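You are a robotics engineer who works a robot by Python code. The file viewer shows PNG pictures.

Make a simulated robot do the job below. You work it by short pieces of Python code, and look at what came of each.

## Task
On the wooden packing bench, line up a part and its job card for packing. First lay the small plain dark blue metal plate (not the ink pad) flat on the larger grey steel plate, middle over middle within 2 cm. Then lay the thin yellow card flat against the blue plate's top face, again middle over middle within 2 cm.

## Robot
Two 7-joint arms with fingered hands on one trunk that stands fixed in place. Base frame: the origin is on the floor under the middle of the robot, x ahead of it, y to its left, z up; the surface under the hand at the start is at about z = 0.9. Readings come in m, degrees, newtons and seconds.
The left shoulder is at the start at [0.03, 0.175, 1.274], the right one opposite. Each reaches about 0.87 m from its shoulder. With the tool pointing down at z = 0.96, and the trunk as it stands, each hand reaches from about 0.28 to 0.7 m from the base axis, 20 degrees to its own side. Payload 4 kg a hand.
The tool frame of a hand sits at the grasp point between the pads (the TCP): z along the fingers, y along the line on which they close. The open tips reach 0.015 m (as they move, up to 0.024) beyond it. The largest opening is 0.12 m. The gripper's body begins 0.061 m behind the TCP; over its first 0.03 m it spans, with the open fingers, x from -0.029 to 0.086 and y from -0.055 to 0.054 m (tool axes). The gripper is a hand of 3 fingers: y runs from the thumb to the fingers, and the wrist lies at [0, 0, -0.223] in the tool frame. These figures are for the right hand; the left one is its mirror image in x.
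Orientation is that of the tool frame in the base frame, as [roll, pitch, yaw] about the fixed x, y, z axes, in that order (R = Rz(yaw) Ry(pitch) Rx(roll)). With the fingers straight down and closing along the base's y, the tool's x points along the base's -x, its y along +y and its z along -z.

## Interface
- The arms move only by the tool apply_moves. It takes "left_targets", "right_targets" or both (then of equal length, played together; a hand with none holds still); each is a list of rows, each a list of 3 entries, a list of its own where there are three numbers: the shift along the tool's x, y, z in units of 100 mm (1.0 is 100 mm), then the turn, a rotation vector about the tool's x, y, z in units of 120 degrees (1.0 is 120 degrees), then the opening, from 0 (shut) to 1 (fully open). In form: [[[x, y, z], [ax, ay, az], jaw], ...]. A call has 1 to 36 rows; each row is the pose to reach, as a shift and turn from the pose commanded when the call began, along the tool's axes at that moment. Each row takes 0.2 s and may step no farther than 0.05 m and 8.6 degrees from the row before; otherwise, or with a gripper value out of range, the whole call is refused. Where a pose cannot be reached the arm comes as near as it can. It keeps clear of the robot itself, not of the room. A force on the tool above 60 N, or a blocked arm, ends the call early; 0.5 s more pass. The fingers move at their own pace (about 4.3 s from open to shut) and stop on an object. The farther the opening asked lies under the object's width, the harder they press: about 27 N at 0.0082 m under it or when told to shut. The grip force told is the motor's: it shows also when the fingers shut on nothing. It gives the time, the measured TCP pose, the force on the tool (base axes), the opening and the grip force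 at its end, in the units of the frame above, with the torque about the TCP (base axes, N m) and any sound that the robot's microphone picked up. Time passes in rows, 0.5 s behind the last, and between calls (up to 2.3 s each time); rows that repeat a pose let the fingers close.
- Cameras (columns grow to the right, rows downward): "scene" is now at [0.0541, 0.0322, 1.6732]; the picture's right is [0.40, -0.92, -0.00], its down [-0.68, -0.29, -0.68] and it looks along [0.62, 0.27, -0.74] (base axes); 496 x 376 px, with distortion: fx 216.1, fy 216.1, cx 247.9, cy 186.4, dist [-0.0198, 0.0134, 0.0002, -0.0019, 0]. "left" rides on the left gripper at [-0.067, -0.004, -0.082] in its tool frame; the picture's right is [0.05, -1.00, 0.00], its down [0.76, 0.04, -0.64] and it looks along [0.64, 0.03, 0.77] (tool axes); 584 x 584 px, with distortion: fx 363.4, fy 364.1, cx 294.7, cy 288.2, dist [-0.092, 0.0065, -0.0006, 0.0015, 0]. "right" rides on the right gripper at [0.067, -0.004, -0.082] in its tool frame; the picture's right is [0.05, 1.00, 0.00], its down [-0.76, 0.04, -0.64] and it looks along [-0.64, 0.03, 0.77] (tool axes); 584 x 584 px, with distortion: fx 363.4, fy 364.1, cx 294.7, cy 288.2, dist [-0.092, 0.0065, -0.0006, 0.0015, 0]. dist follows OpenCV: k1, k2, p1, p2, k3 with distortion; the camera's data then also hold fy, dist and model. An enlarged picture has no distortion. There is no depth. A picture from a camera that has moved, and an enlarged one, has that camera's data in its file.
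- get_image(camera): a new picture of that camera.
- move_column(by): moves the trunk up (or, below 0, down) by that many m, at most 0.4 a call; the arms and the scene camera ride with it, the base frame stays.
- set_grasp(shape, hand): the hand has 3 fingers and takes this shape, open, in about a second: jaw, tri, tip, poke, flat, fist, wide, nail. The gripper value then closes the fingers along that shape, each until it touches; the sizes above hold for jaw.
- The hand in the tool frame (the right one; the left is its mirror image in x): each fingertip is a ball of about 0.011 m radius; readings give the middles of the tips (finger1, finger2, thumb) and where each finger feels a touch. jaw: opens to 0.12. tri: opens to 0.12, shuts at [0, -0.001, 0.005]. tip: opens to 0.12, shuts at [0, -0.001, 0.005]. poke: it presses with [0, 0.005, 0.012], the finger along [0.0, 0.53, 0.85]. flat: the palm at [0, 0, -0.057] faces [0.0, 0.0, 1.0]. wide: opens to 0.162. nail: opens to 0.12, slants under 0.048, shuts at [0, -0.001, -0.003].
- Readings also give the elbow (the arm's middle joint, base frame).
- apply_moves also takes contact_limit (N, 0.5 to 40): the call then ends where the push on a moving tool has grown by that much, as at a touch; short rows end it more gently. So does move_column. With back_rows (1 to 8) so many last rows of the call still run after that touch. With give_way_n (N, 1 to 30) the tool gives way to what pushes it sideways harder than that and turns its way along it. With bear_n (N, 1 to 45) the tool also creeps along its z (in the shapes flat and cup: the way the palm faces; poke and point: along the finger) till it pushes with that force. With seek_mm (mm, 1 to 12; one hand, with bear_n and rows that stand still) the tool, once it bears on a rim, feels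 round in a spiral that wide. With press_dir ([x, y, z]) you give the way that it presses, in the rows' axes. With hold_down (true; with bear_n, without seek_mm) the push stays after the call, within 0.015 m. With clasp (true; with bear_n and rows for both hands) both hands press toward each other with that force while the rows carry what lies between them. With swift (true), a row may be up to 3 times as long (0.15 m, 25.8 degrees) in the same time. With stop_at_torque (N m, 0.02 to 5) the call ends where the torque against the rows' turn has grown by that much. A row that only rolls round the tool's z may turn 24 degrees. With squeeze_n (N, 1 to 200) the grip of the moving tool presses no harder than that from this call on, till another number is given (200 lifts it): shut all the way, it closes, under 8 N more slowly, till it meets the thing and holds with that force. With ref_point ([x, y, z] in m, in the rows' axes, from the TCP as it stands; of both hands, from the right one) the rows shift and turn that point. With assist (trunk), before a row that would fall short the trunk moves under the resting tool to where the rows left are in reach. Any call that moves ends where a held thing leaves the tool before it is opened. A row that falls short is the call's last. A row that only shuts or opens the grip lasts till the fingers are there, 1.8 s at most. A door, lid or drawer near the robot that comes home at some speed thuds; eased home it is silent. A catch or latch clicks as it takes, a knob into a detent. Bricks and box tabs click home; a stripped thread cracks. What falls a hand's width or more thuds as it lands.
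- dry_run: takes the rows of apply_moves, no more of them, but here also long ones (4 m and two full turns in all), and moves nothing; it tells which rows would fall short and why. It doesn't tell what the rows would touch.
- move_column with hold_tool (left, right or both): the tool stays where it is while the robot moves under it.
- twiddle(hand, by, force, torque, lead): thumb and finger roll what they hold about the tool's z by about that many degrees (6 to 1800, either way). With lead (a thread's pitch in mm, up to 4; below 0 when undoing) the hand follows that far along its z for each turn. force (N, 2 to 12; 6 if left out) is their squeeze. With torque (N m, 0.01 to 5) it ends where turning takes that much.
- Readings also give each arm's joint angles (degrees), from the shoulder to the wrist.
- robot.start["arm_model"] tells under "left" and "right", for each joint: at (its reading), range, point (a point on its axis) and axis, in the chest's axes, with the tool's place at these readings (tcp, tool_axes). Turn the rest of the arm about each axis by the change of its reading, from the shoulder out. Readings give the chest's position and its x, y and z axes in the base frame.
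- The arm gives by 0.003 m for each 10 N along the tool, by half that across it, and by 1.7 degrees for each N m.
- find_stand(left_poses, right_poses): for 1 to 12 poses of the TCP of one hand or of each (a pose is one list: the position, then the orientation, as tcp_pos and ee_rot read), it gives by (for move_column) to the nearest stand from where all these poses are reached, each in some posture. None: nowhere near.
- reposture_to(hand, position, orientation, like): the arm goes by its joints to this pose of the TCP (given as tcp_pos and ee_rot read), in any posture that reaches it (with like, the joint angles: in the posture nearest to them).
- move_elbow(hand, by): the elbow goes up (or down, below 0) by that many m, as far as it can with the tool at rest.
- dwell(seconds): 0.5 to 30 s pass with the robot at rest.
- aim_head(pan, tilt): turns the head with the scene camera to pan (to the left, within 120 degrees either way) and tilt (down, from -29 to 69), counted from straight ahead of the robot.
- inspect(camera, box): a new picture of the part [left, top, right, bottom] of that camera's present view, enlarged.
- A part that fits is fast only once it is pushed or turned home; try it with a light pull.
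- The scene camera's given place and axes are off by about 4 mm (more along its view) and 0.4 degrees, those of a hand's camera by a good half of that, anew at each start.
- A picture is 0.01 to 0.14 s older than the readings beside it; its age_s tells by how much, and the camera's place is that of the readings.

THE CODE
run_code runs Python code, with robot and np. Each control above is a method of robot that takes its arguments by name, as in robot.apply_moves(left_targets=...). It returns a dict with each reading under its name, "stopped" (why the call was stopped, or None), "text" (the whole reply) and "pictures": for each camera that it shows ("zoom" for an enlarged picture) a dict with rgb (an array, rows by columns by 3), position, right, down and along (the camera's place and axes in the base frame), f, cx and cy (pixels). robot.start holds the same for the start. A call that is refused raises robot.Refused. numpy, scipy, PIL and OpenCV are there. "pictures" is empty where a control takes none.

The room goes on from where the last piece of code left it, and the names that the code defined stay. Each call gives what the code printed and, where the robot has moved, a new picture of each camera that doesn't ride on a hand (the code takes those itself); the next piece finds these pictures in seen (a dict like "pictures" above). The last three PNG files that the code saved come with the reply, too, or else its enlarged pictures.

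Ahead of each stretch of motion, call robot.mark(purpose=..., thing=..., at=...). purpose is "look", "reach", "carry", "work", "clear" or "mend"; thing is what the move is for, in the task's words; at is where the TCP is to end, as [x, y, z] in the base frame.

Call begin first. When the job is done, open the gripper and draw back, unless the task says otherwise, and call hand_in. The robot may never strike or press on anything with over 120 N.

Request:
begin()

```text
The code runs in /workdir/runs/start0.
t: 0.0
left_tcp_pos: [0.4534, 0.4522, 1.1705]
left_ee_rot: [180.0, -0.1, -179.9]
left_ft_force: [1.0, 0.3, 0.1]
left_ft_torque: [0.01, -0.01, 0.02]
left_finger_gap: 0.12
left_finger_force: 0.2
left_shape: jaw
left_fingertips: [[-0.0151, 0.0712, 0.0057], [0.0148, 0.0715, 0.005], [-0.0003, -0.0717, 0.0038]]
left_joint angles: [17.5, 26.2, -14.1, 85.3, -13.0, 59.7, 66.1]
left_elbow: [0.1997, 0.3324, 1.5174]
right_tcp_pos: [0.4908, -0.0374, 1.1946]
right_ee_rot: [-180.0, 0.1, -180.0]
right_ft_force: [0.2, -0.4, 0.8]
right_ft_torque: [-0.02, -0.02, -0.02]
right_finger_gap: 0.1203
right_finger_force: 0.0
right_shape: jaw
right_fingertips: [[0.0151, 0.07, 0.005], [-0.0158, 0.0699, 0.005], [0.0003, -0.0722, 0.0034]]
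right_joint angles: [-36.0, 38.3, -21.5, 90.8, -6.9, 59.5, -68.0]
right_elbow: [0.2234, -0.1382, 1.5464]
trunk travel left (down, up): [-0.335, 0.205]
chest position: [-0.0, 0.0, 1.274]
chest axes: [[1.0, 0.0, -0.0004], [0.0, 1.0, -0.0001], [0.0004, 0.0001, 1.0]]
head pan, tilt: [23.6, 47.5]
at 0 s; pictures: scene
```

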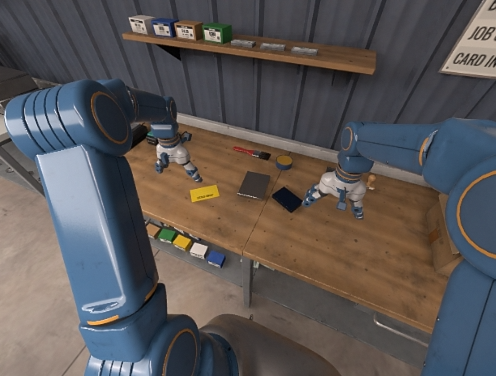

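```python
from PIL import Image
def save(p,name):
    Image.fromarray(np.asarray(p['rgb']).astype(np.uint8)).save(name)
r=robot.inspect(camera='scene',box=[175,130,325,240])
print(r['text'])
Z0=r['pictures']['zoom']; save(Z0,'z0.png')
L0=robot.get_image(camera='left')['pictures']['left']; save(L0,'l0.png')
R0=robot.get_image(camera='right')['pictures']['right']; save(R0,'r0.png')
print({k:v for k,v in R0.items() if k!='rgb'})
print({k:v for k,v in Z0.items() if k!='rgb'})
print(robot.start.keys())
print(robot.start['arm_model'])
```

```text
3.29 times; it has an f, cx and cy of its own
{'position': array([ 0.424 , -0.0404,  1.28  ]), 'right': array([-5.480e-02,  9.985e-01, -3.000e-04]), 'down': array([0.7638, 0.0421, 0.644 ]), 'along': array([ 0.6431,  0.0351, -0.765 ]), 'f': 363.4, 'cx': 294.7, 'cy': 288.2, 'fy': 364.1, 'dist': array([-0.092 ,  0.0065, -0.0006,  0.0015,  0.    ]), 'model': 'radial', 'age_s': 0.032}
{'position': array([0.0541, 0.0322, 1.6732]), 'right': array([ 4.002e-01, -9.164e-01, -1.000e-04]), 'down': array([-0.6756, -0.295 , -0.6756]), 'along': array([ 0.6191,  0.2705, -0.7372]), 'f': 712.0, 'cx': 240.4, 'cy': 192.2, 'age_s': 0.048}
dict_keys(['stopped', 'text', 't', 'left_tcp_pos', 'left_ee_rot', 'left_ft_force', 'left_ft_torque', 'left_finger_gap', 'left_finger_force', 'left_shape', 'left_fingertips', 'left_joint angles', 'left_elbow', 'right_tcp_pos', 'right_ee_rot', 'right_ft_force', 'right_ft_torque', 'right_finger_gap', 'right_finger_force', 'right_shape', 'right_fingertips', 'right_joint angles', 'right_elbow', 'trunk travel left (down, up)', 'chest position', 'chest axes', 'head pan, tilt', 'pictures', 'arm_model'])
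{'left': {'at': [17.45, 26.16, -14.07, 85.34, -12.99, 59.72, 66.05], 'range': [[-129.0, 129.0], [-84.0, 118.0], [-147.0, 147.0], [2.0, 147.0], [-164.0, 164.0], [-115.0, 115.0], [-172.0, 172.0]], 'point': [[0.0296, 0.1201, -0.1501], [0.0295, 0.1749, 0.0002], [0.0715, 0.2181, 0.0799], [0.1967, 0.3301, 0.2452], [0.2871, 0.3791, 0.226], [0.4521, 0.4523, 0.1208], [0.4521, 0.4523, 0.0508]], 'axis': [[-0.0004, 0.3428, 0.9394], [-0.2998, 0.8961, -0.3272], [-0.4203, -0.432, -0.798], [-0.499, 0.8445, -0.1943], [-0.7895, -0.3506, 0.5038], [-0.4059, 0.9139, -0.0001], [-0.0005, -0.0001, 1.0]], 'slides': [False, False, False, False, False, False, False], 'tcp': [0.4522, 0.4524, -0.1018], 'tool_axes': [[-1.0, 0.0001, -0.0005], [0.0001, 1.0, 0.0001], [0.0005, 0.0001, -1.0]]}, 'right': {'at': [-35.99, 38.31, -21.46, 90.77, -6.87, 59.47, -68.04], 'range': [[-129.0, 129.0], [-84.0, 118.0], [-147.0, 147.0], [2.0, 147.0], [-164.0, 164.0], [-115.0, 115.0], [-172.0, 172.0]], 'point': [[0.0296, -0.1202, -0.1501], [0.0295, -0.1751, 0.0002], [0.0795, -0.1678, 0.0863], [0.2253, -0.1391, 0.2693], [0.3223, -0.1047, 0.2502], [0.4893, -0.0374, 0.1441], [0.4893, -0.0374, 0.0741]], 'axis': [[0.0004, 0.343, -0.9394], [-0.5878, 0.76, 0.2773], [0.5013, 0.0731, 0.8622], [-0.3147, 0.9436, 0.1029], [0.7992, 0.3219, -0.5076], [-0.3738, 0.9275, -0.0002], [0.0005, 0.0, -1.0]], 'slides': [False, False, False, False, False, False, False], 'tcp': [0.4894, -0.0374, -0.0785], 'tool_axes': [[-1.0, 0.0002, -0.0005], [0.0002, 1.0, 0.0], [0.0005, 0.0, -1.0]]}}
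at 0 s; pictures: z0.png, l0.png, r0.png
```

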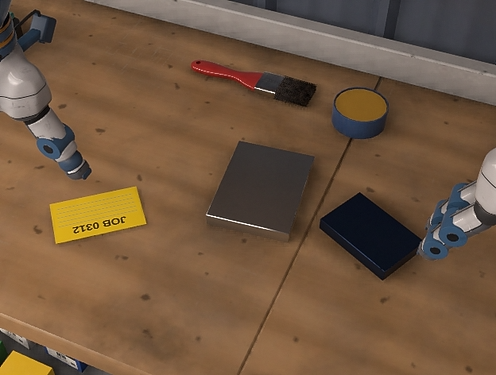

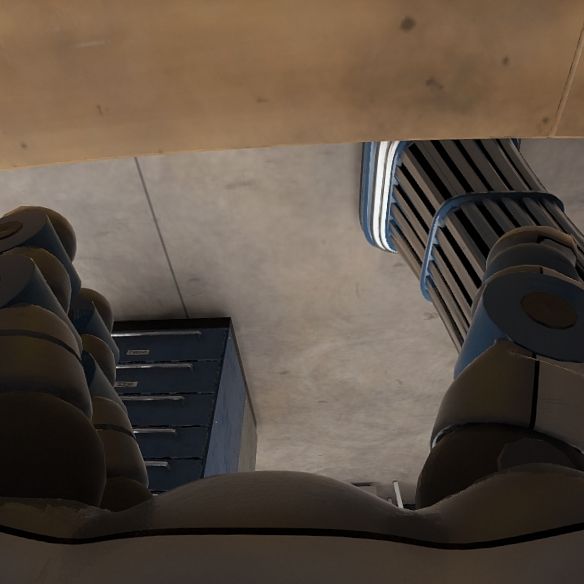

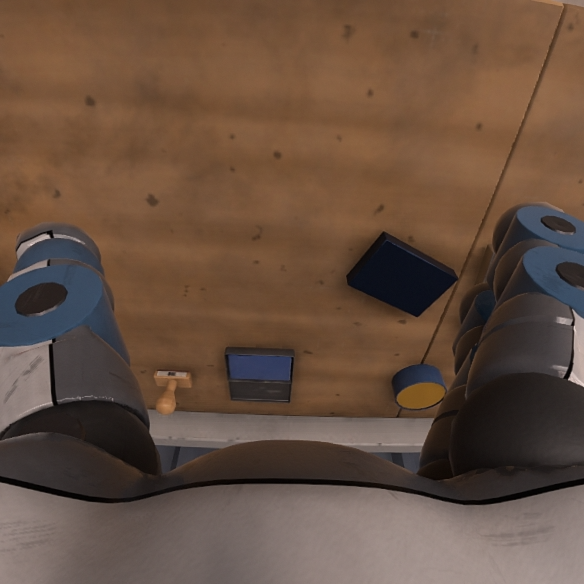

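```python
def zoom(cam,box,name,up=2):
    r=robot.inspect(camera=cam,box=box); p=r['pictures']['zoom']
    im=Image.fromarray(np.asarray(p['rgb']).astype(np.uint8))
    im=im.resize((im.width*up,im.height*up),Image.BICUBIC); im.save(name)
    print(name,r['text'],p['rgb'].shape,{k:v for k,v in p.items() if k!='rgb'})
    return p
Zc=zoom('scene',[175,171,235,216],'zc.png')
Zg=zoom('scene',[228,160,308,220],'zg.png')
Zb=zoom('right',[335,210,470,345],'zb.png')
```

```text
zc.png 8.27 times; it has an f, cx and cy of its own (375, 496, 3) {'position': array([0.0541, 0.0322, 1.6732]), 'right': array([ 4.002e-01, -9.164e-01, -1.000e-04]), 'down': array([-0.6756, -0.295 , -0.6756]), 'along': array([ 0.6191,  0.2705, -0.7372]), 'f': 1786.3, 'cx': 602.6, 'cy': 128.7, 'age_s': 0.048}
zg.png 6.18 times; it has an f, cx and cy of its own (375, 496, 3) {'position': array([0.0541, 0.0322, 1.6732]), 'right': array([ 4.002e-01, -9.164e-01, -1.000e-04]), 'down': array([-0.6756, -0.295 , -0.6756]), 'along': array([ 0.6191,  0.2705, -0.7372]), 'f': 1336.1, 'cx': 122.9, 'cy': 165.2, 'age_s': 0.048}
zb.png 4.19 times; it has an f, cx and cy of its own (584, 584, 3) {'position': array([ 0.424 , -0.0404,  1.28  ]), 'right': array([-5.480e-02,  9.985e-01, -3.000e-04]), 'down': array([0.7638, 0.0421, 0.644 ]), 'along': array([ 0.6431,  0.0351, -0.765 ]), 'f': 1523.5, 'cx': -169.0, 'cy': 337.9, 'age_s': 0.032}
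at 0 s; pictures: zc.png, zg.png, zb.png
```

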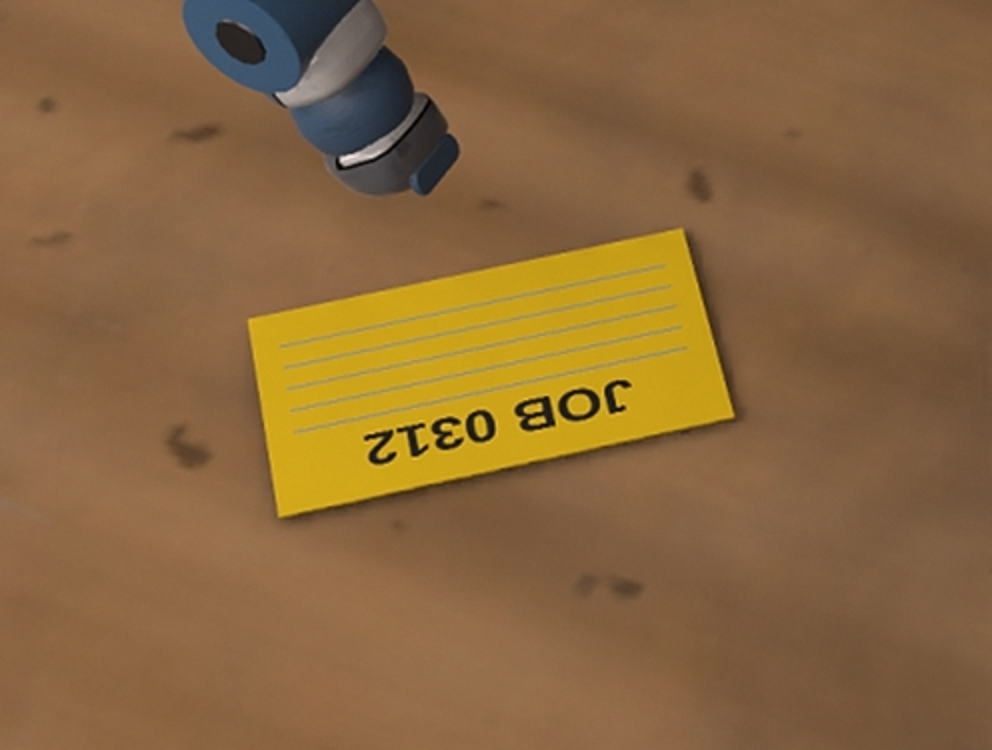

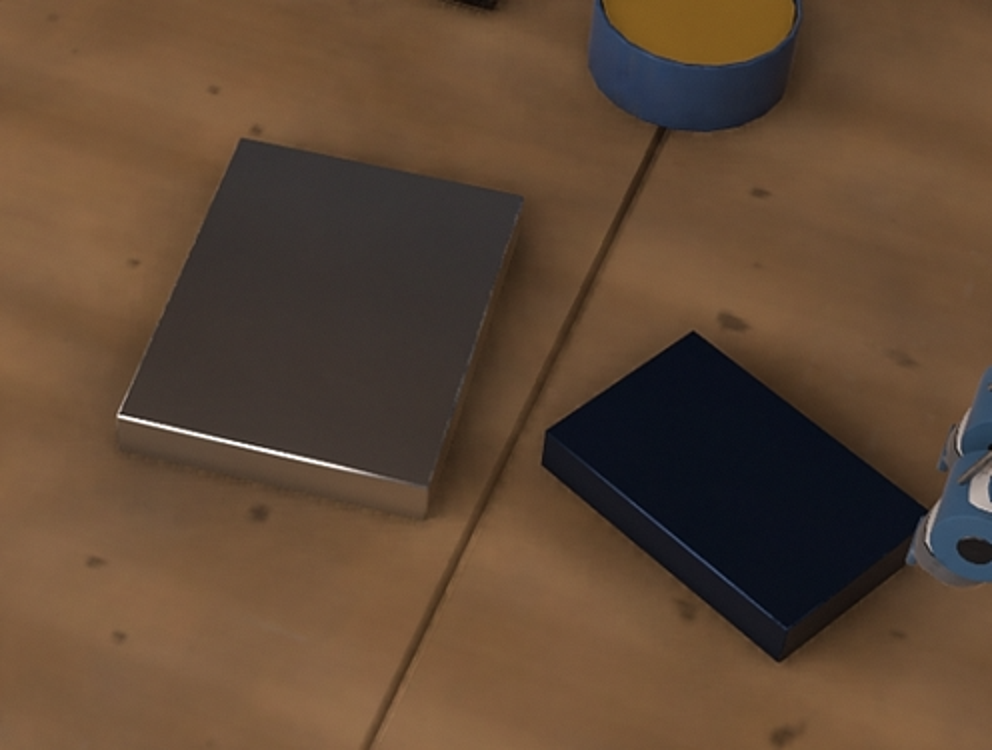

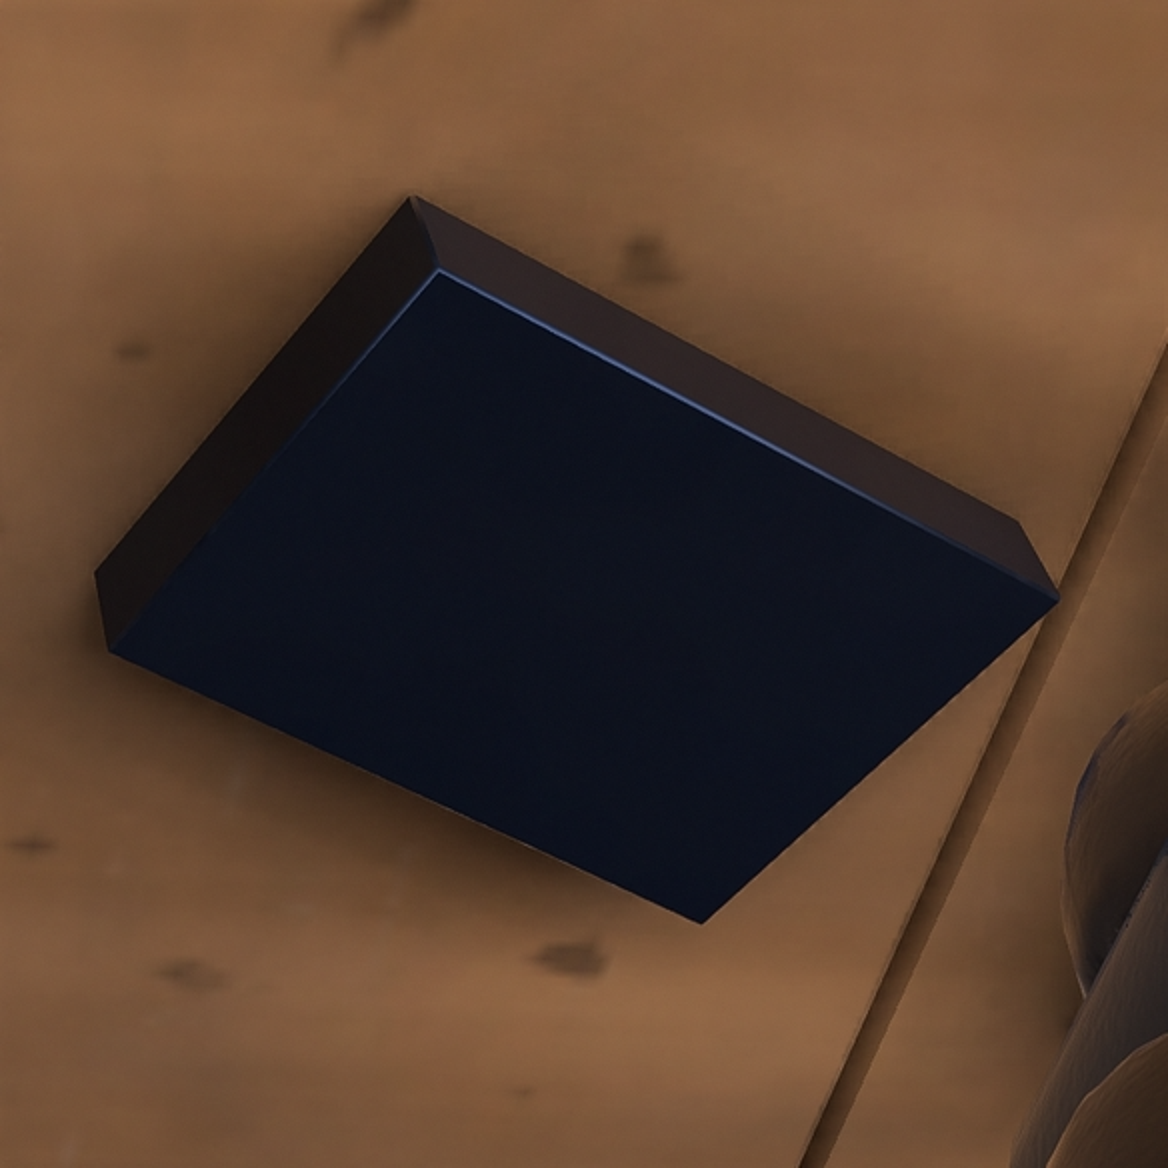

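```python
import cv2
np.set_printoptions(precision=4,suppress=True)
def ray(p,u,v,up=1):
    u=(u+0.5)/up-0.5; v=(v+0.5)/up-0.5
    if 'dist' in p and p['dist'] is not None:
        K=np.array([[p['f'],0,p['cx']],[0,p.get('fy',p['f']),p['cy']],[0,0,1]])
        x,y=cv2.undistortPoints(np.array([[[u,v]]],float),K,np.array(p['dist'],float))[0,0]
    else:
        x=(u-p['cx'])/p['f']; y=(v-p['cy'])/p['f']
    d=np.array(p['along'])+x*np.array(p['right'])+y*np.array(p['down'])
    return np.array(p['position']),d/np.linalg.norm(d)
def onz(p,u,v,z,up=1):
    o,d=ray(p,u,v,up); return o+d*(z-o[2])/d[2]
def tri(*rs):
    A=np.zeros((3,3));b=np.zeros(3)
    for o,d in rs:
        M=np.eye(3)-np.outer(d,d);A+=M;b+=M@o
    x=np.linalg.solve(A,b)
    return x,[np.linalg.norm(np.cross(x-o,d)) for o,d in rs]
pairs={'topNear':((785,628),(439,270)),'botNear':((779,660),(413,196)),'topL':((547,430),(1059,598)),'botL':((543,463),(1018,521)),'topFar':((693,331),(702,924)),'knot':((732,321),(571,958)),'knot2':((686,609),(647,262)),'knot3':((898,634),(131,351))}
for k,(a,b) in pairs.items():
    print(k,tri(ray(Zg,*a,2),ray(Zb,*b,2)))
```

```text
topNear (array([0.6567, 0.0848, 0.8965]), [np.float64(0.00461057939974144), np.float64(0.0046105793997413885)])
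botNear (array([0.6558, 0.0842, 0.8778]), [np.float64(0.004358804905056412), np.float64(0.004358804905056435)])
topL (array([0.702 , 0.1905, 0.9084]), [np.float64(0.0051758609051791235), np.float64(0.0051758609051791304)])
botL (array([0.702 , 0.1907, 0.8888]), [np.float64(0.005122442146101502), np.float64(0.005122442146101809)])
topFar (array([0.7701, 0.1535, 0.9122]), [np.float64(0.005848030667639455), np.float64(0.005848030667639646)])
knot (array([0.8009, 0.144 , 0.8909]), [np.float64(0.005482203913815496), np.float64(0.005482203913815483)])
knot2 (array([0.6631, 0.1216, 0.8805]), [np.float64(0.004829942892691279), np.float64(0.00482994289269149)])
knot3 (array([0.6909, 0.0476, 0.8703]), [np.float64(0.004582912619924184), np.float64(0.004582912619924193)])
at 0 s; pictures: none, as the robot has not moved
```

```python
Zk=zoom('scene',[150,175,270,265],'zk.png')
Zl=zoom('left',[292,0,584,292],'zl.png')
print({k:v for k,v in L0.items() if k!='rgb'})
for uv in [(408,23),(431,83),(505,61),(264,100),(99,109),(23,146),(551,137)]:
    print(uv,onz(L0,*uv,0.9))
```

```text
zk.png 4.12 times; it has an f, cx and cy of its own (375, 496, 3) {'position': array([0.0541, 0.0322, 1.6732]), 'right': array([ 0.4002, -0.9164, -0.0001]), 'down': array([-0.6756, -0.295 , -0.6756]), 'along': array([ 0.6191,  0.2705, -0.7372]), 'f': 890.7, 'cx': 404.2, 'cy': 48.6, 'age_s': 0.048}
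zl.png 1.74 times; it has an f, cx and cy of its own (584, 584, 3) {'position': array([0.5201, 0.4488, 1.2538]), 'right': array([-0.0552, -0.9984, -0.0005]), 'down': array([-0.7644,  0.042 ,  0.6434]), 'along': array([-0.6423,  0.0358, -0.7656]), 'f': 632.9, 'cx': 5.7, 'cy': 576.2, 'age_s': 0.037}
{'position': array([0.5201, 0.4488, 1.2538]), 'right': array([-0.0552, -0.9984, -0.0005]), 'down': array([-0.7644,  0.042 ,  0.6434]), 'along': array([-0.6423,  0.0358, -0.7656]), 'f': 363.4, 'cx': 294.7, 'cy': 288.2, 'fy': 364.1, 'dist': array([-0.092 ,  0.0065, -0.0006,  0.0015,  0.    ]), 'model': 'radial', 'age_s': 0.037}
(408, 23) [0.5009 0.3573 0.9   ]
(431, 83) [0.4539 0.3316 0.9   ]
(505, 61) [0.4715 0.2679 0.9   ]
(264, 100) [0.4459 0.4809 0.9   ]
(99, 109) [0.4514 0.6364 0.9   ]
(23, 146) [0.426  0.7307 0.9   ]
(551, 137) [0.4039 0.2019 0.9   ]
at 0 s; pictures: zk.png, zl.png
```

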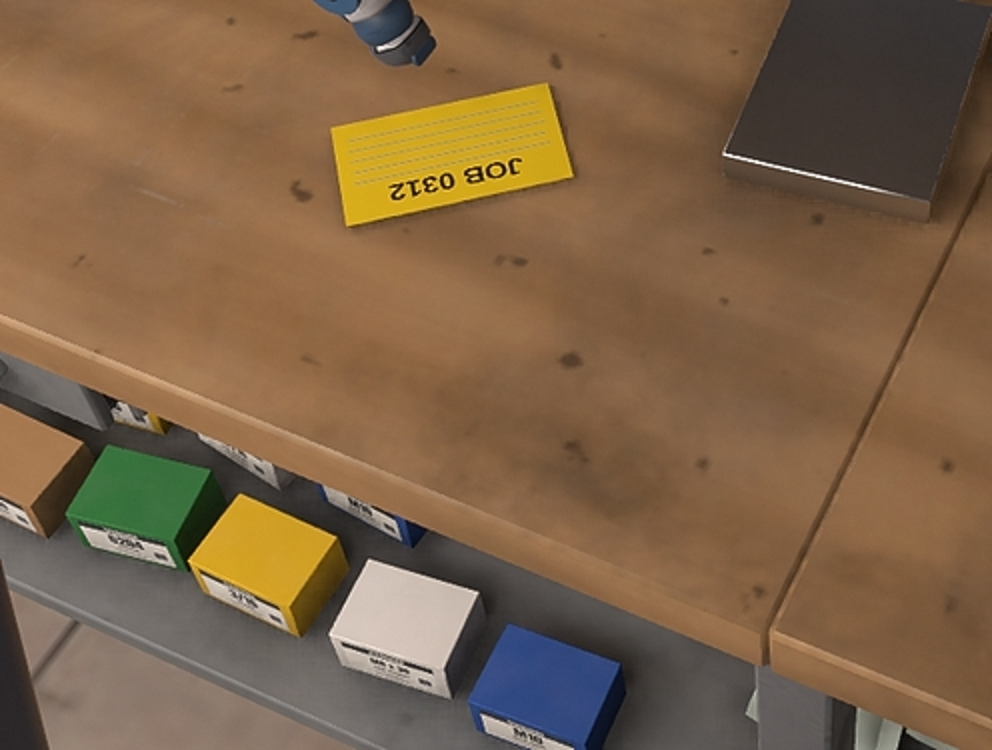

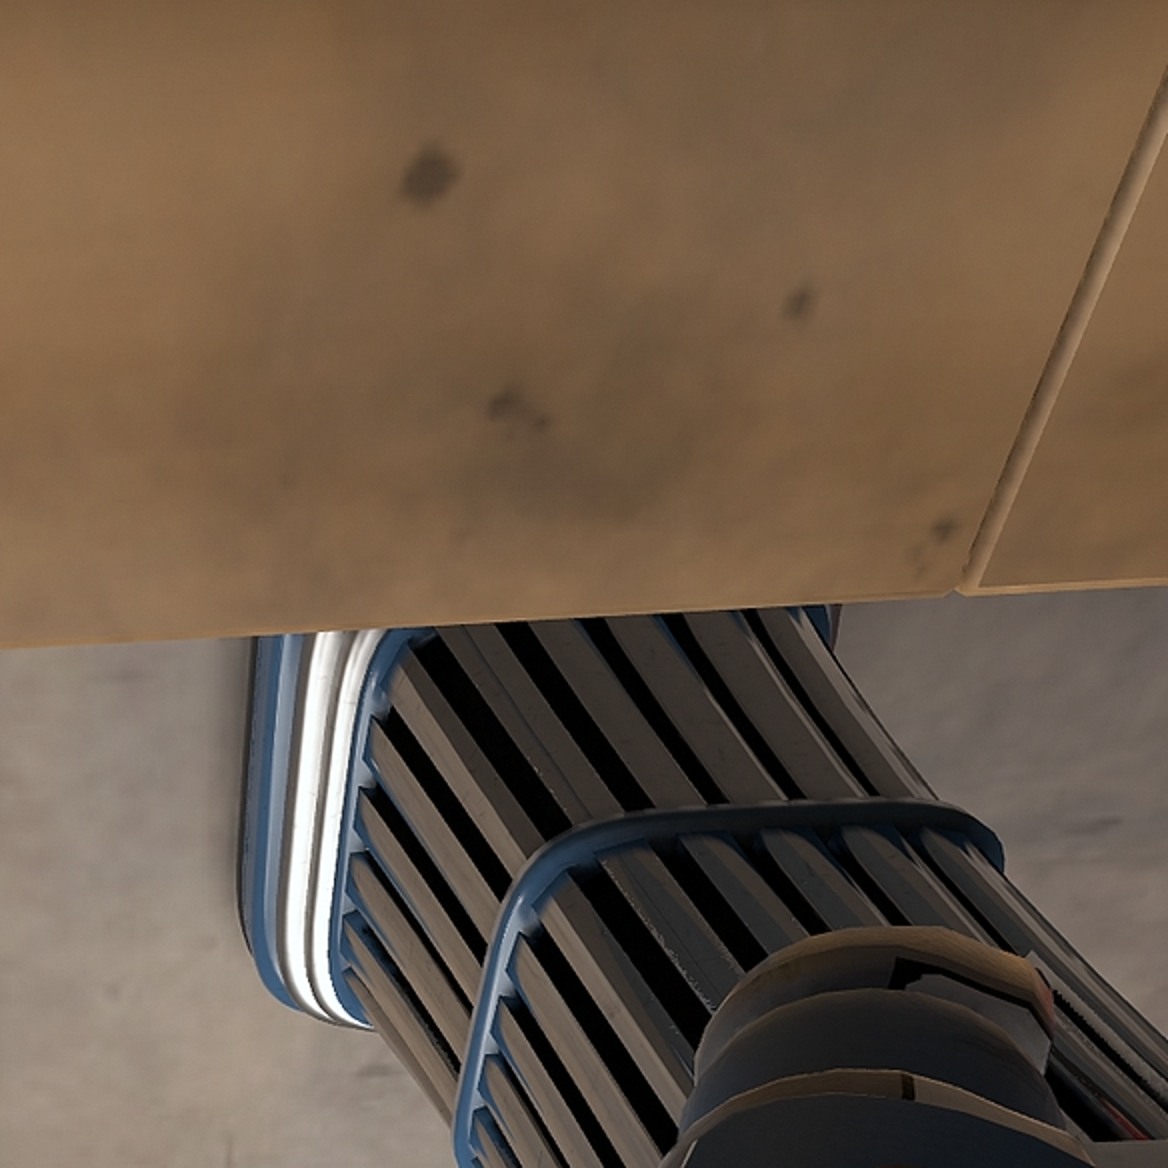

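```python
for a,b in [((570,359),(429,175)),((702,464),(798,303)),((758,592),(944,529)),((573,447),(505,405))]:
    print(tri(ray(Zk,*a,2),ray(Zl,*b,2)))
print(tri(ray(Zk,80,261,2),ray(L0,99,109)), tri(ray(Zk,310,359,2),ray(L0,264,100)))
def rect(P,name):
    P=np.array(P); print(name,P,'centre',P.mean(0))
    for i in range(len(P)):
        d=P[(i+1)%len(P)]-P[i]; print('  side %.4f ang %.1f'%(np.linalg.norm(d),np.degrees(np.arctan2(d[1],d[0]))))
for z in [0.9]:
    rect([onz(Zc,*uv,z+0.001,2) for uv in [(248,319),(683,228),(735,417),(279,517)]],'card')
    rect([onz(Zg,*uv,z+0.018,2) for uv in [(240,139),(523,197),(430,485),(118,414)]],'grey')
    print(onz(Zg,426,518,z,2),onz(Zg,119,448,z,2))
    rect([onz(Zg,*uv,z+0.018,2) for uv in [(785,628),(547,430),(693,331),(930,513)]],'blue scene')
    print(onz(Zg,779,660,z,2),onz(Zg,543,463,z,2))
    rect([onz(Zb,*uv,z+0.018,2) for uv in [(439,270),(1059,598),(702,924),(109,651)]],'blue right')
    print(onz(Zb,413,196,z,2),onz(Zb,1018,521,z,2),onz(Zb,95,574,z,2))
```

```text
(array([0.4962, 0.3579, 0.8878]), [np.float64(0.005050684218458874), np.float64(0.00505068421845868)])
(array([0.4666, 0.2663, 0.8895]), [np.float64(0.005159610703713767), np.float64(0.005159610703713654)])
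(array([0.4139, 0.2111, 0.8907]), [np.float64(0.004991428683768851), np.float64(0.004991428683768886)])
(array([0.4492, 0.3311, 0.8875]), [np.float64(0.004363803035789472), np.float64(0.004363803035789438)])
(array([0.4467, 0.6492, 0.8759]), [np.float64(4.435036467299974e-05), np.float64(4.435036467292395e-05)]) (array([0.4405, 0.4853, 0.8845]), [np.float64(0.003574004342143958), np.float64(0.0035740043421438263)])
card [[0.57   0.5593 0.901 ]
 [0.6518 0.4619 0.901 ]
 [0.5938 0.4127 0.901 ]
 [0.5121 0.5104 0.901 ]] centre [0.5819 0.4861 0.901 ]
  side 0.1272 ang -50.0
  side 0.0760 ang -139.7
  side 0.1273 ang 129.9
  side 0.0759 ang 40.2
grey [[0.7852 0.3544 0.918 ]
 [0.7997 0.2366 0.918 ]
 [0.6453 0.2175 0.918 ]
 [0.6307 0.3363 0.918 ]] centre [0.7152 0.2862 0.918 ]
  side 0.1187 ang -83.0
  side 0.1555 ang -173.0
  side 0.1197 ang 97.0
  side 0.1555 ang 6.7
[0.6442 0.2177 0.9   ] [0.6293 0.3359 0.9   ]
blue scene [[0.6348 0.0814 0.918 ]
 [0.6873 0.1872 0.918 ]
 [0.7568 0.1524 0.918 ]
 [0.7054 0.0476 0.918 ]] centre [0.6961 0.1171 0.918 ]
  side 0.1180 ang 63.6
  side 0.0778 ang -26.6
  side 0.1167 ang -116.1
  side 0.0782 ang 154.3
[0.6343 0.0807 0.9   ] [0.6864 0.1869 0.9   ]
blue right [[0.6483 0.0804 0.918 ]
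 [0.7011 0.1873 0.918 ]
 [0.7727 0.1522 0.918 ]
 [0.7194 0.0447 0.918 ]] centre [0.7104 0.1161 0.918 ]
  side 0.1192 ang 63.7
  side 0.0797 ang -26.1
  side 0.1200 ang -116.3
  side 0.0796 ang 153.3
[0.6473 0.0799 0.9   ] [0.7001 0.1868 0.9   ] [0.7185 0.0443 0.9   ]
at 0 s; pictures: none, as the robot has not moved
```

```python
Z1=zoom('scene',[186,190,222,208],'z1.png')
Z2=zoom('scene',[140,120,220,190],'z2.png')
Z3=zoom('scene',[295,160,385,228],'z3.png')
```

```text
z1.png 13.79 times; it has an f, cx and cy of its own (375, 496, 3) {'position': array([0.0541, 0.0322, 1.6732]), 'right': array([ 0.4002, -0.9164, -0.0001]), 'down': array([-0.6756, -0.295 , -0.6756]), 'along': array([ 0.6191,  0.2705, -0.7372]), 'f': 2979.8, 'cx': 853.0, 'cy': 14.0, 'age_s': 0.048}
z2.png 5.34 times; it has an f, cx and cy of its own (375, 496, 3) {'position': array([0.0541, 0.0322, 1.6732]), 'right': array([ 0.4002, -0.9164, -0.0001]), 'down': array([-0.6756, -0.295 , -0.6756]), 'along': array([ 0.6191,  0.2705, -0.7372]), 'f': 1154.4, 'cx': 611.2, 'cy': 356.0, 'age_s': 0.048}
z3.png 5.43 times; it has an f, cx and cy of its own (375, 496, 3) {'position': array([0.0541, 0.0322, 1.6732]), 'right': array([ 0.4002, -0.9164, -0.0001]), 'down': array([-0.6756, -0.295 , -0.6756]), 'along': array([ 0.6191,  0.2705, -0.7372]), 'f': 1174.4, 'cx': -256.4, 'cy': 146.0, 'age_s': 0.048}
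at 0 s; pictures: z1.png, z2.png, z3.png
```

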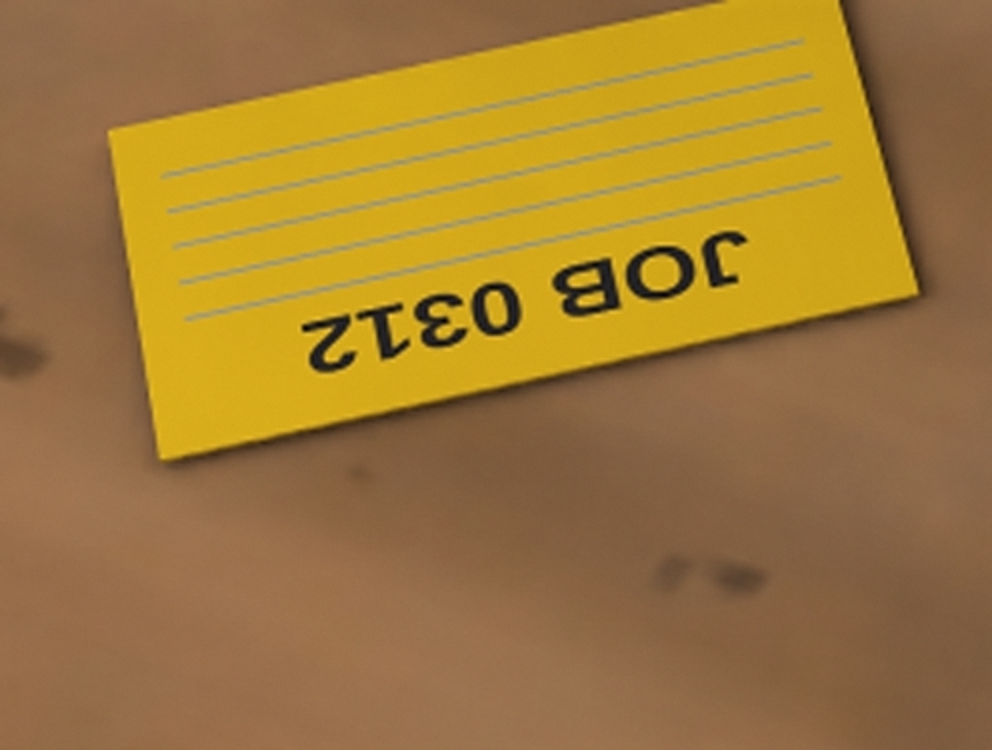

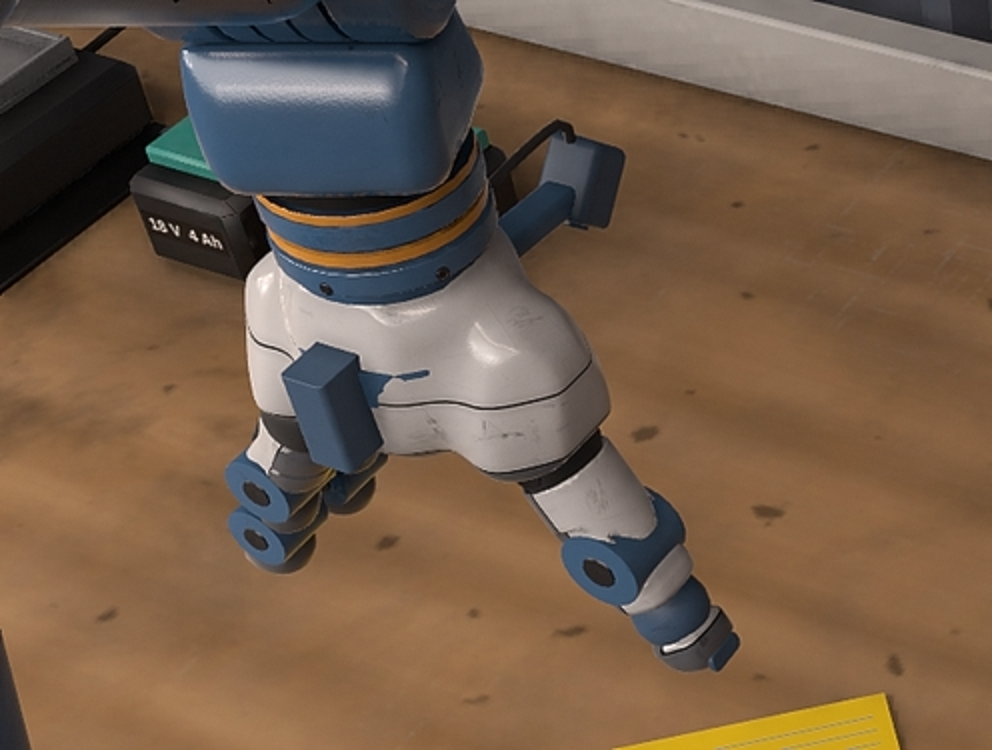

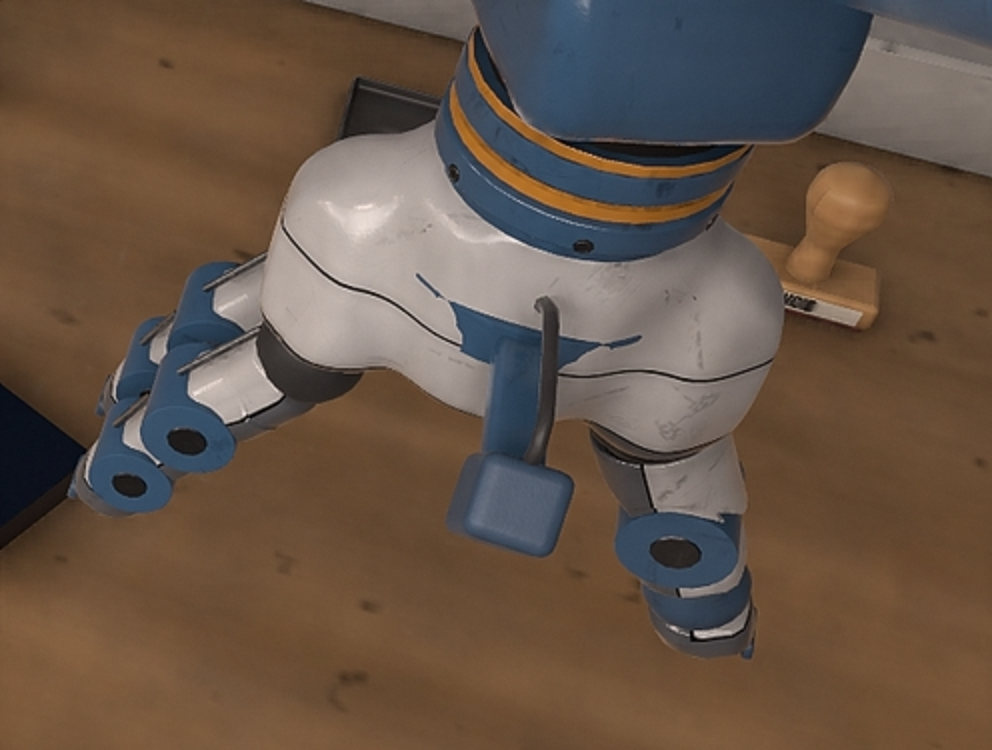

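```python
from scipy.spatial.transform import Rotation as Rot
def proj(p,X):
    X=np.asarray(X,float); d=X-np.array(p['position'])
    z=d@np.array(p['along']); x=d@np.array(p['right'])/z; y=d@np.array(p['down'])/z
    if p.get('dist') is not None:
        k1,k2,p1,p2,k3=p['dist']; r2=x*x+y*y; g=1+k1*r2+k2*r2*r2+k3*r2**3
        x,y=x*g+2*p1*x*y+p2*(r2+2*x*x), y*g+p1*(r2+2*y*y)+2*p2*x*y
    return np.stack([p['f']*x+p['cx'],p.get('fy',p['f'])*y+p['cy']],-1)
def ortho(p,z,xr,yr,res=0.001):
    xs=np.arange(xr[1],xr[0],-res); ys=np.arange(yr[1],yr[0],-res)
    X,Y=np.meshgrid(xs,ys,indexing='ij'); uv=proj(p,np.stack([X,Y,np.full_like(X,z)],-1)).astype(np.float32)
    return cv2.remap(np.asarray(p['rgb']).astype(np.uint8),uv[...,0],uv[...,1],cv2.INTER_LINEAR)
S=[robot.inspect(camera='scene',box=b)['pictures']['zoom'] for b in ([140,160,270,258],[230,190,370,296],[220,140,350,238],[130,110,260,208])]
xr=(0.35,1.05); yr=(-0.25,0.85)
o=np.zeros_like(ortho(S[0],0.9,xr,yr))
for s in S:
    t=ortho(s,0.9,xr,yr); m=cv2.erode((t.sum(-1)>0).astype(np.uint8),np.ones((7,7)))>0; o[m]=t[m]
Image.fromarray(o).save('os.png')
a=ortho(R0,0.9,xr,yr); b=ortho(L0,0.9,xr,yr); a[500:,:620]=b[500:,:620]
Image.fromarray(a).save('oh.png')
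```

```text
at 0 s; pictures: os.png, oh.png
```

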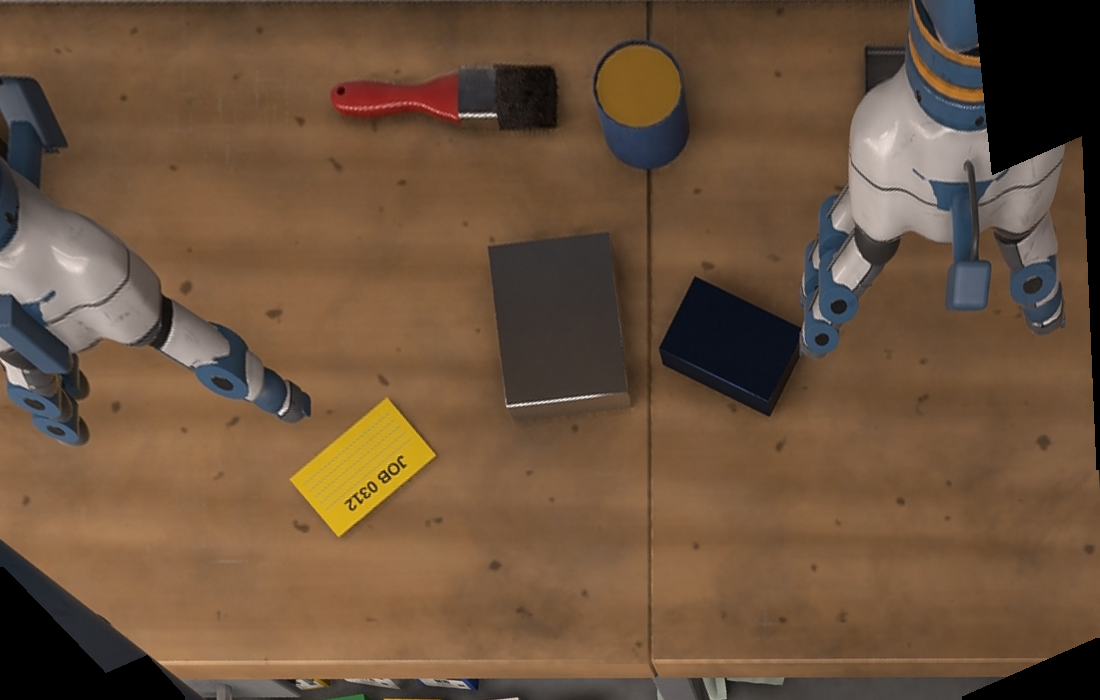

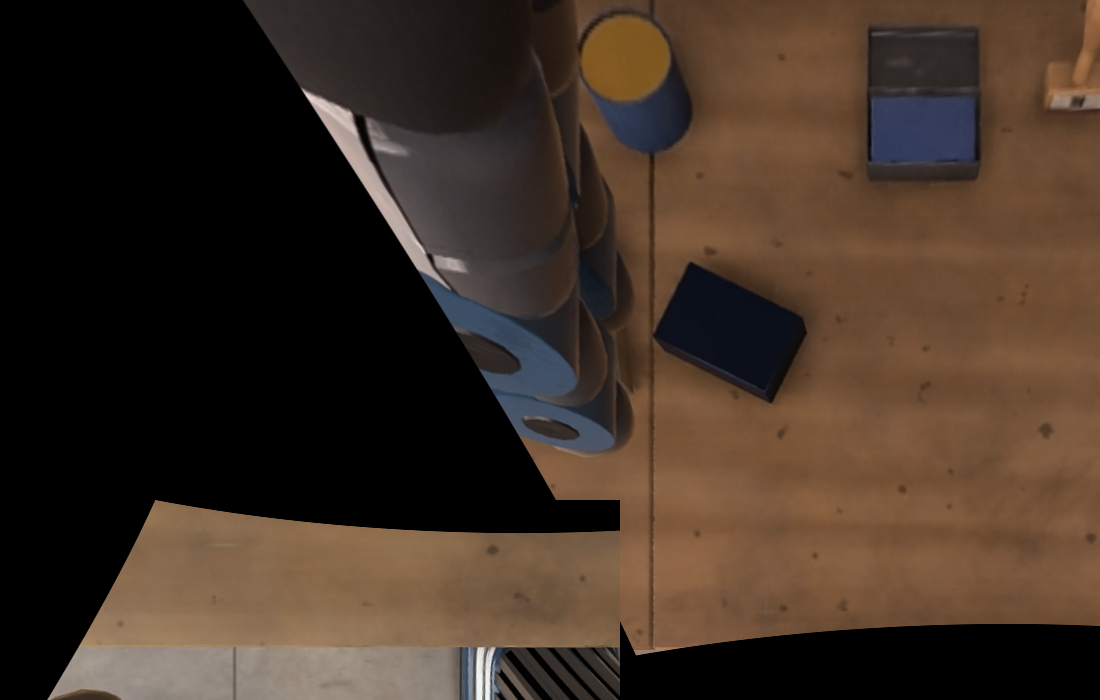

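```python
from scipy.optimize import least_squares
oR=ortho(R0,0.9,xr,yr); oL=ortho(L0,0.9,xr,yr)
def refine(img,c,r,w=7):
    g=cv2.GaussianBlur(img.astype(np.float32).mean(-1),(0,0),1.0)
    for _ in range(3):
        ci,ri=int(round(c)),int(round(r)); P=g[ri-w:ri+w+1,ci-w:ci+w+1]; W=np.clip(np.percentile(P,70)-P-2,0,None)**2
        R_,C_=np.mgrid[ri-w:ri+w+1,ci-w:ci+w+1]; c=(W*C_).sum()/W.sum(); r=(W*R_).sum()/W.sum()
    return np.array([xr[1]-r*0.001,yr[1]-c*0.001,0.9])
M=[{'s':(711,267),'r':(710,251)},{'s':(696,191),'r':(699,175)},{'s':(780,446),'r':(782,432)},{'s':(1043,442),'r':(1046,430)},{'s':(900,502),'r':(902,489)},{'s':(813,568),'r':(815,555)},{'s':(696,546),'r':(697,533)},{'s':(782,620),'r':(783,608)},{'s':(1089,549),'r':(1090,538)},{'s':(778,74),'r':(781,57)},{'s':(947,483),'r':(950,471)},
{'s':(495,566),'l':(492,550)},{'s':(585,593),'l':(582,578)},{'s':(638,644),'r':(639,631),'l':(638,631)},{'s':(218,616),'l':(214,599)},{'s':(522,611),'l':(518,595)}]
imgs={'s':o,'r':oR,'l':oL}; cams={'s':S[0],'r':R0,'l':L0}
obs=[{k:refine(imgs[k],*uv) for k,uv in m.items()} for m in M]
for ob in obs: print({k:v[:2] for k,v in ob.items()})
sig={'s':(0.004,np.radians(0.4)),'r':(0.002,np.radians(0.22)),'l':(0.002,np.radians(0.22))}
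def corr(k,x,o_,d):
    i='srl'.index(k)*6; return o_+x[i:i+3],Rot.from_rotvec(x[i+3:i+6]).apply(d)
def res(x):
    out=[]
    for k in 'srl':
        i='srl'.index(k)*6; out+=list(x[i:i+3]/sig[k][0])+list(x[i+3:i+6]/sig[k][1])
    for ob in obs:
        P=[]
        for k,X in ob.items():
            o_=np.array(cams[k]['position']); o2,d=corr(k,x,o_,X-o_); P.append((o2+d*(x[18]-o2[2])/d[2])[:2])
        P=np.array(P); out+=list(((P-P.mean(0))/0.0005).ravel())
    return np.array(out)
sol=least_squares(res,np.r_[np.zeros(18),0.9],loss='soft_l1',x_scale=0.001); BX=sol.x
print(BX, np.sqrt(np.diag(np.linalg.inv(sol.jac.T@sol.jac)))[18], np.abs(sol.fun).max())
def onz_s(p,u,v,z,up=1,k='s'):
    o_,d=corr(k,BX,*ray(p,u,v,up)); return o_+d*(z-o_[2])/d[2]
zt=BX[18]
rect([onz_s(Zc,*uv,zt+0.001,2) for uv in [(248,319),(683,228),(735,417),(279,517)]],'card')
rect([onz_s(Zg,*uv,zt+0.02,2) for uv in [(240,139),(523,197),(430,485),(118,414)]],'grey')
print(onz_s(Zg,426,518,zt,2),onz_s(Zg,119,448,zt,2))
rect([onz_s(Zb,*uv,zt+0.02,2,'r') for uv in [(439,270),(1059,598),(702,924),(109,651)]],'blue right')
print(onz_s(Zb,413,196,zt,2,'r'),onz_s(Zb,1018,521,zt,2,'r'),onz_s(Zb,95,574,zt,2,'r'))
```

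```text
{'s': array([0.7837, 0.1426]), 'r': array([0.7981, 0.1402])}
{'s': array([0.8592, 0.1533]), 'r': array([0.8748, 0.1505])}
{'s': array([0.6043, 0.0709]), 'r': array([0.6171, 0.0691])}
{'s': array([ 0.6086, -0.193 ]), 'r': array([ 0.6206, -0.1953])}
{'s': array([ 0.5494, -0.0503]), 'r': array([ 0.5614, -0.052 ])}
{'s': array([0.4828, 0.0366]), 'r': array([0.4948, 0.0354])}
{'s': array([0.5047, 0.1543]), 'r': array([0.5172, 0.1532])}
{'s': array([0.4304, 0.0679]), 'r': array([0.4422, 0.0671])}
{'s': array([ 0.5012, -0.2389]), 'r': array([ 0.5122, -0.2404])}
{'s': array([0.9762, 0.0725]), 'r': array([0.9932, 0.0689])}
{'s': array([ 0.5669, -0.0983]), 'r': array([ 0.5787, -0.1003])}
{'s': array([0.4847, 0.3554]), 'l': array([0.5003, 0.3578])}
{'s': array([0.4567, 0.2659]), 'l': array([0.4715, 0.268 ])}
{'s': array([0.4058, 0.2117]), 'r': array([0.4182, 0.2109]), 'l': array([0.4201, 0.2138])}
{'s': array([0.4355, 0.6316]), 'l': array([0.4515, 0.6361])}
{'s': array([0.4395, 0.3288]), 'l': array([0.4544, 0.3313])}
[ 0.0023  0.0009  0.0012  0.0002 -0.0086 -0.004   0.0001 -0.0004  0.0008
  0.0008 -0.0012  0.0005 -0.0007  0.0002 -0.0012 -0.0005  0.0007 -0.0002
  0.8977] 0.002850384259459367 1.2383146017602726
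card [[0.5867 0.5638 0.8987]
 [0.6694 0.4654 0.8987]
 [0.6102 0.4157 0.8987]
 [0.5276 0.5142 0.8987]] centre [0.5985 0.4898 0.8987]
  side 0.1286 ang -49.9
  side 0.0773 ang -140.0
  side 0.1286 ang 130.0
  side 0.0771 ang 40.0
grey [[0.8031 0.3559 0.9177]
 [0.8174 0.2368 0.9177]
 [0.6602 0.2178 0.9177]
 [0.6458 0.3377 0.9177]] centre [0.7316 0.2871 0.9177]
  side 0.1199 ang -83.2
  side 0.1583 ang -173.1
  side 0.1207 ang 96.8
  side 0.1583 ang 6.6
[0.6606 0.2184 0.8977] [0.646  0.338  0.8977]
blue right [[0.6497 0.0809 0.9177]
 [0.7028 0.1883 0.9177]
 [0.7747 0.1531 0.9177]
 [0.7212 0.0451 0.9177]] centre [0.7121 0.1169 0.9177]
  side 0.1198 ang 63.7
  side 0.0801 ang -26.1
  side 0.1206 ang -116.4
  side 0.0799 ang 153.4
[0.6498 0.081  0.8977] [0.7032 0.189  0.8977] [0.7218 0.0452 0.8977]
at 0 s; pictures: none, as the robot has not moved
```

```python
AM=robot.start['arm_model']['left']
def fk(q,chest=(0,0,1.274)):
    T=np.eye(4)
    for i in range(7):
        a=np.array(AM['axis'][i]);a/=np.linalg.norm(a);p=np.array(AM['point'][i]);R=Rot.from_rotvec(a*np.radians(q[i]-AM['at'][i])).as_matrix()
        E=np.eye(4);E[:3,:3]=R;E[:3,3]=p-R@p;T=T@E
    return T[:3,:3]@np.array(AM['tcp'])+T[:3,3]+chest, T[:3,:3]@np.array(AM['tool_axes']).T
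sh=np.array([0.0295,0.175,1.274])
for e in [2,5,10,15,20,25,30,35,40,50]:
    q=list(AM['at']);q[3]=e;p,R=fk(q);print(e,round(np.linalg.norm(p-0.223*R[:,2]-sh),4),end='; ')
print()
def ori(yang,tilt=0,roll=0):
    # y of the tool at heading yang; tilt>0 leans the wrist toward the tool's +x; roll>0 leans it toward +y
    a=np.radians(yang); y=np.array([np.cos(a),np.sin(a),0]); z=np.array([0,0,-1.]); x=np.cross(y,z)
    R=np.stack([x,y,z],1)
    return R@Rot.from_euler('x',roll,degrees=True).as_matrix()@Rot.from_euler('y',-tilt,degrees=True).as_matrix()
def eul(R): return list(Rot.from_matrix(R).as_euler('xyz',degrees=True))
def pose(p,R): return [float(v) for v in list(p)+eul(R)]
def test(name,p,R):
    w=np.array(p)-0.223*R[:,2]
    r=robot.find_stand(left_poses=[pose(p,R)]); print(name,'wrist',w,'hd %.3f'%np.linalg.norm((w-sh)[:2]),r['text'][:150])
B=np.array([0.711,0.117,0.925]);G=np.array([0.731,0.287,0.945])
for t in [14,17,20,23,26]: test('place %d'%t,G,ori(96.8,t))
test('long',B,ori(63.7,22))
for ro in [0,-3,-5,-7]: test('short far fingers %d'%ro,B,ori(-26.3,-22,ro))
for ro in [0,3,5,7]: test('short far thumb %d'%ro,B,ori(153.7,22,ro))
# finger joints of the right hand in its tool frame
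pt=np.array(robot.start['right_tcp_pos']);Rt=Rot.from_euler('xyz',robot.start['right_ee_rot'],degrees=True).as_matrix()
for n,uv,xx in [('PIP',(186,440),0.028),('DIP',(128,485),0.027),('thumbIP',(675,551),0.014),('nail',(72,495),0.018),('tnail',(750,655),0.003)]:
    o_,d=corr('s',BX,*ray(Z3,*uv,2)); o_=Rt.T@(o_-pt); d=Rt.T@d; print(n,o_+d*(xx-o_[0])/d[0])
```

```text
2 0.6411; 5 0.6424; 10 0.6438; 15 0.6439; 20 0.6428; 25 0.6404; 30 0.6368; 35 0.6321; 40 0.6261; 50 0.6106; 
place 14 wrist [0.6774 0.2806 1.1614] hd 0.656 by: None
place 17 wrist [0.6663 0.2793 1.1583] hd 0.645 by: None
place 20 wrist [0.6553 0.278  1.1546] hd 0.634 by: None
place 23 wrist [0.6445 0.2767 1.1503] hd 0.623 by: None
place 26 wrist [0.6339 0.2754 1.1454] hd 0.613 by: None
long wrist [0.6361 0.154  1.1318] hd 0.607 by: -0.1
short far fingers 0 wrist [0.674  0.0421 1.1318] hd 0.658 by: None
short far fingers -3 wrist [0.6643 0.0469 1.1315] hd 0.648 by: None
short far fingers -5 wrist [0.6578 0.0501 1.131 ] hd 0.641 by: None
short far fingers -7 wrist [0.6514 0.0533 1.1302] hd 0.634 by: None
short far thumb 0 wrist [0.674  0.0421 1.1318] hd 0.658 by: None
short far thumb 3 wrist [0.6643 0.0469 1.1315] hd 0.648 by: None
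short far thumb 5 wrist [0.6578 0.0501 1.131 ] hd 0.641 by: None
short far thumb 7 wrist [0.6514 0.0533 1.1302] hd 0.634 by: None
PIP [ 0.028   0.0571 -0.0323]
DIP [ 0.027   0.0669 -0.0083]
thumbIP [ 0.014  -0.0568 -0.0305]
nail [0.018  0.0796 0.0129]
tnail [ 0.003  -0.0879  0.0097]
at 0 s; pictures: scene
```

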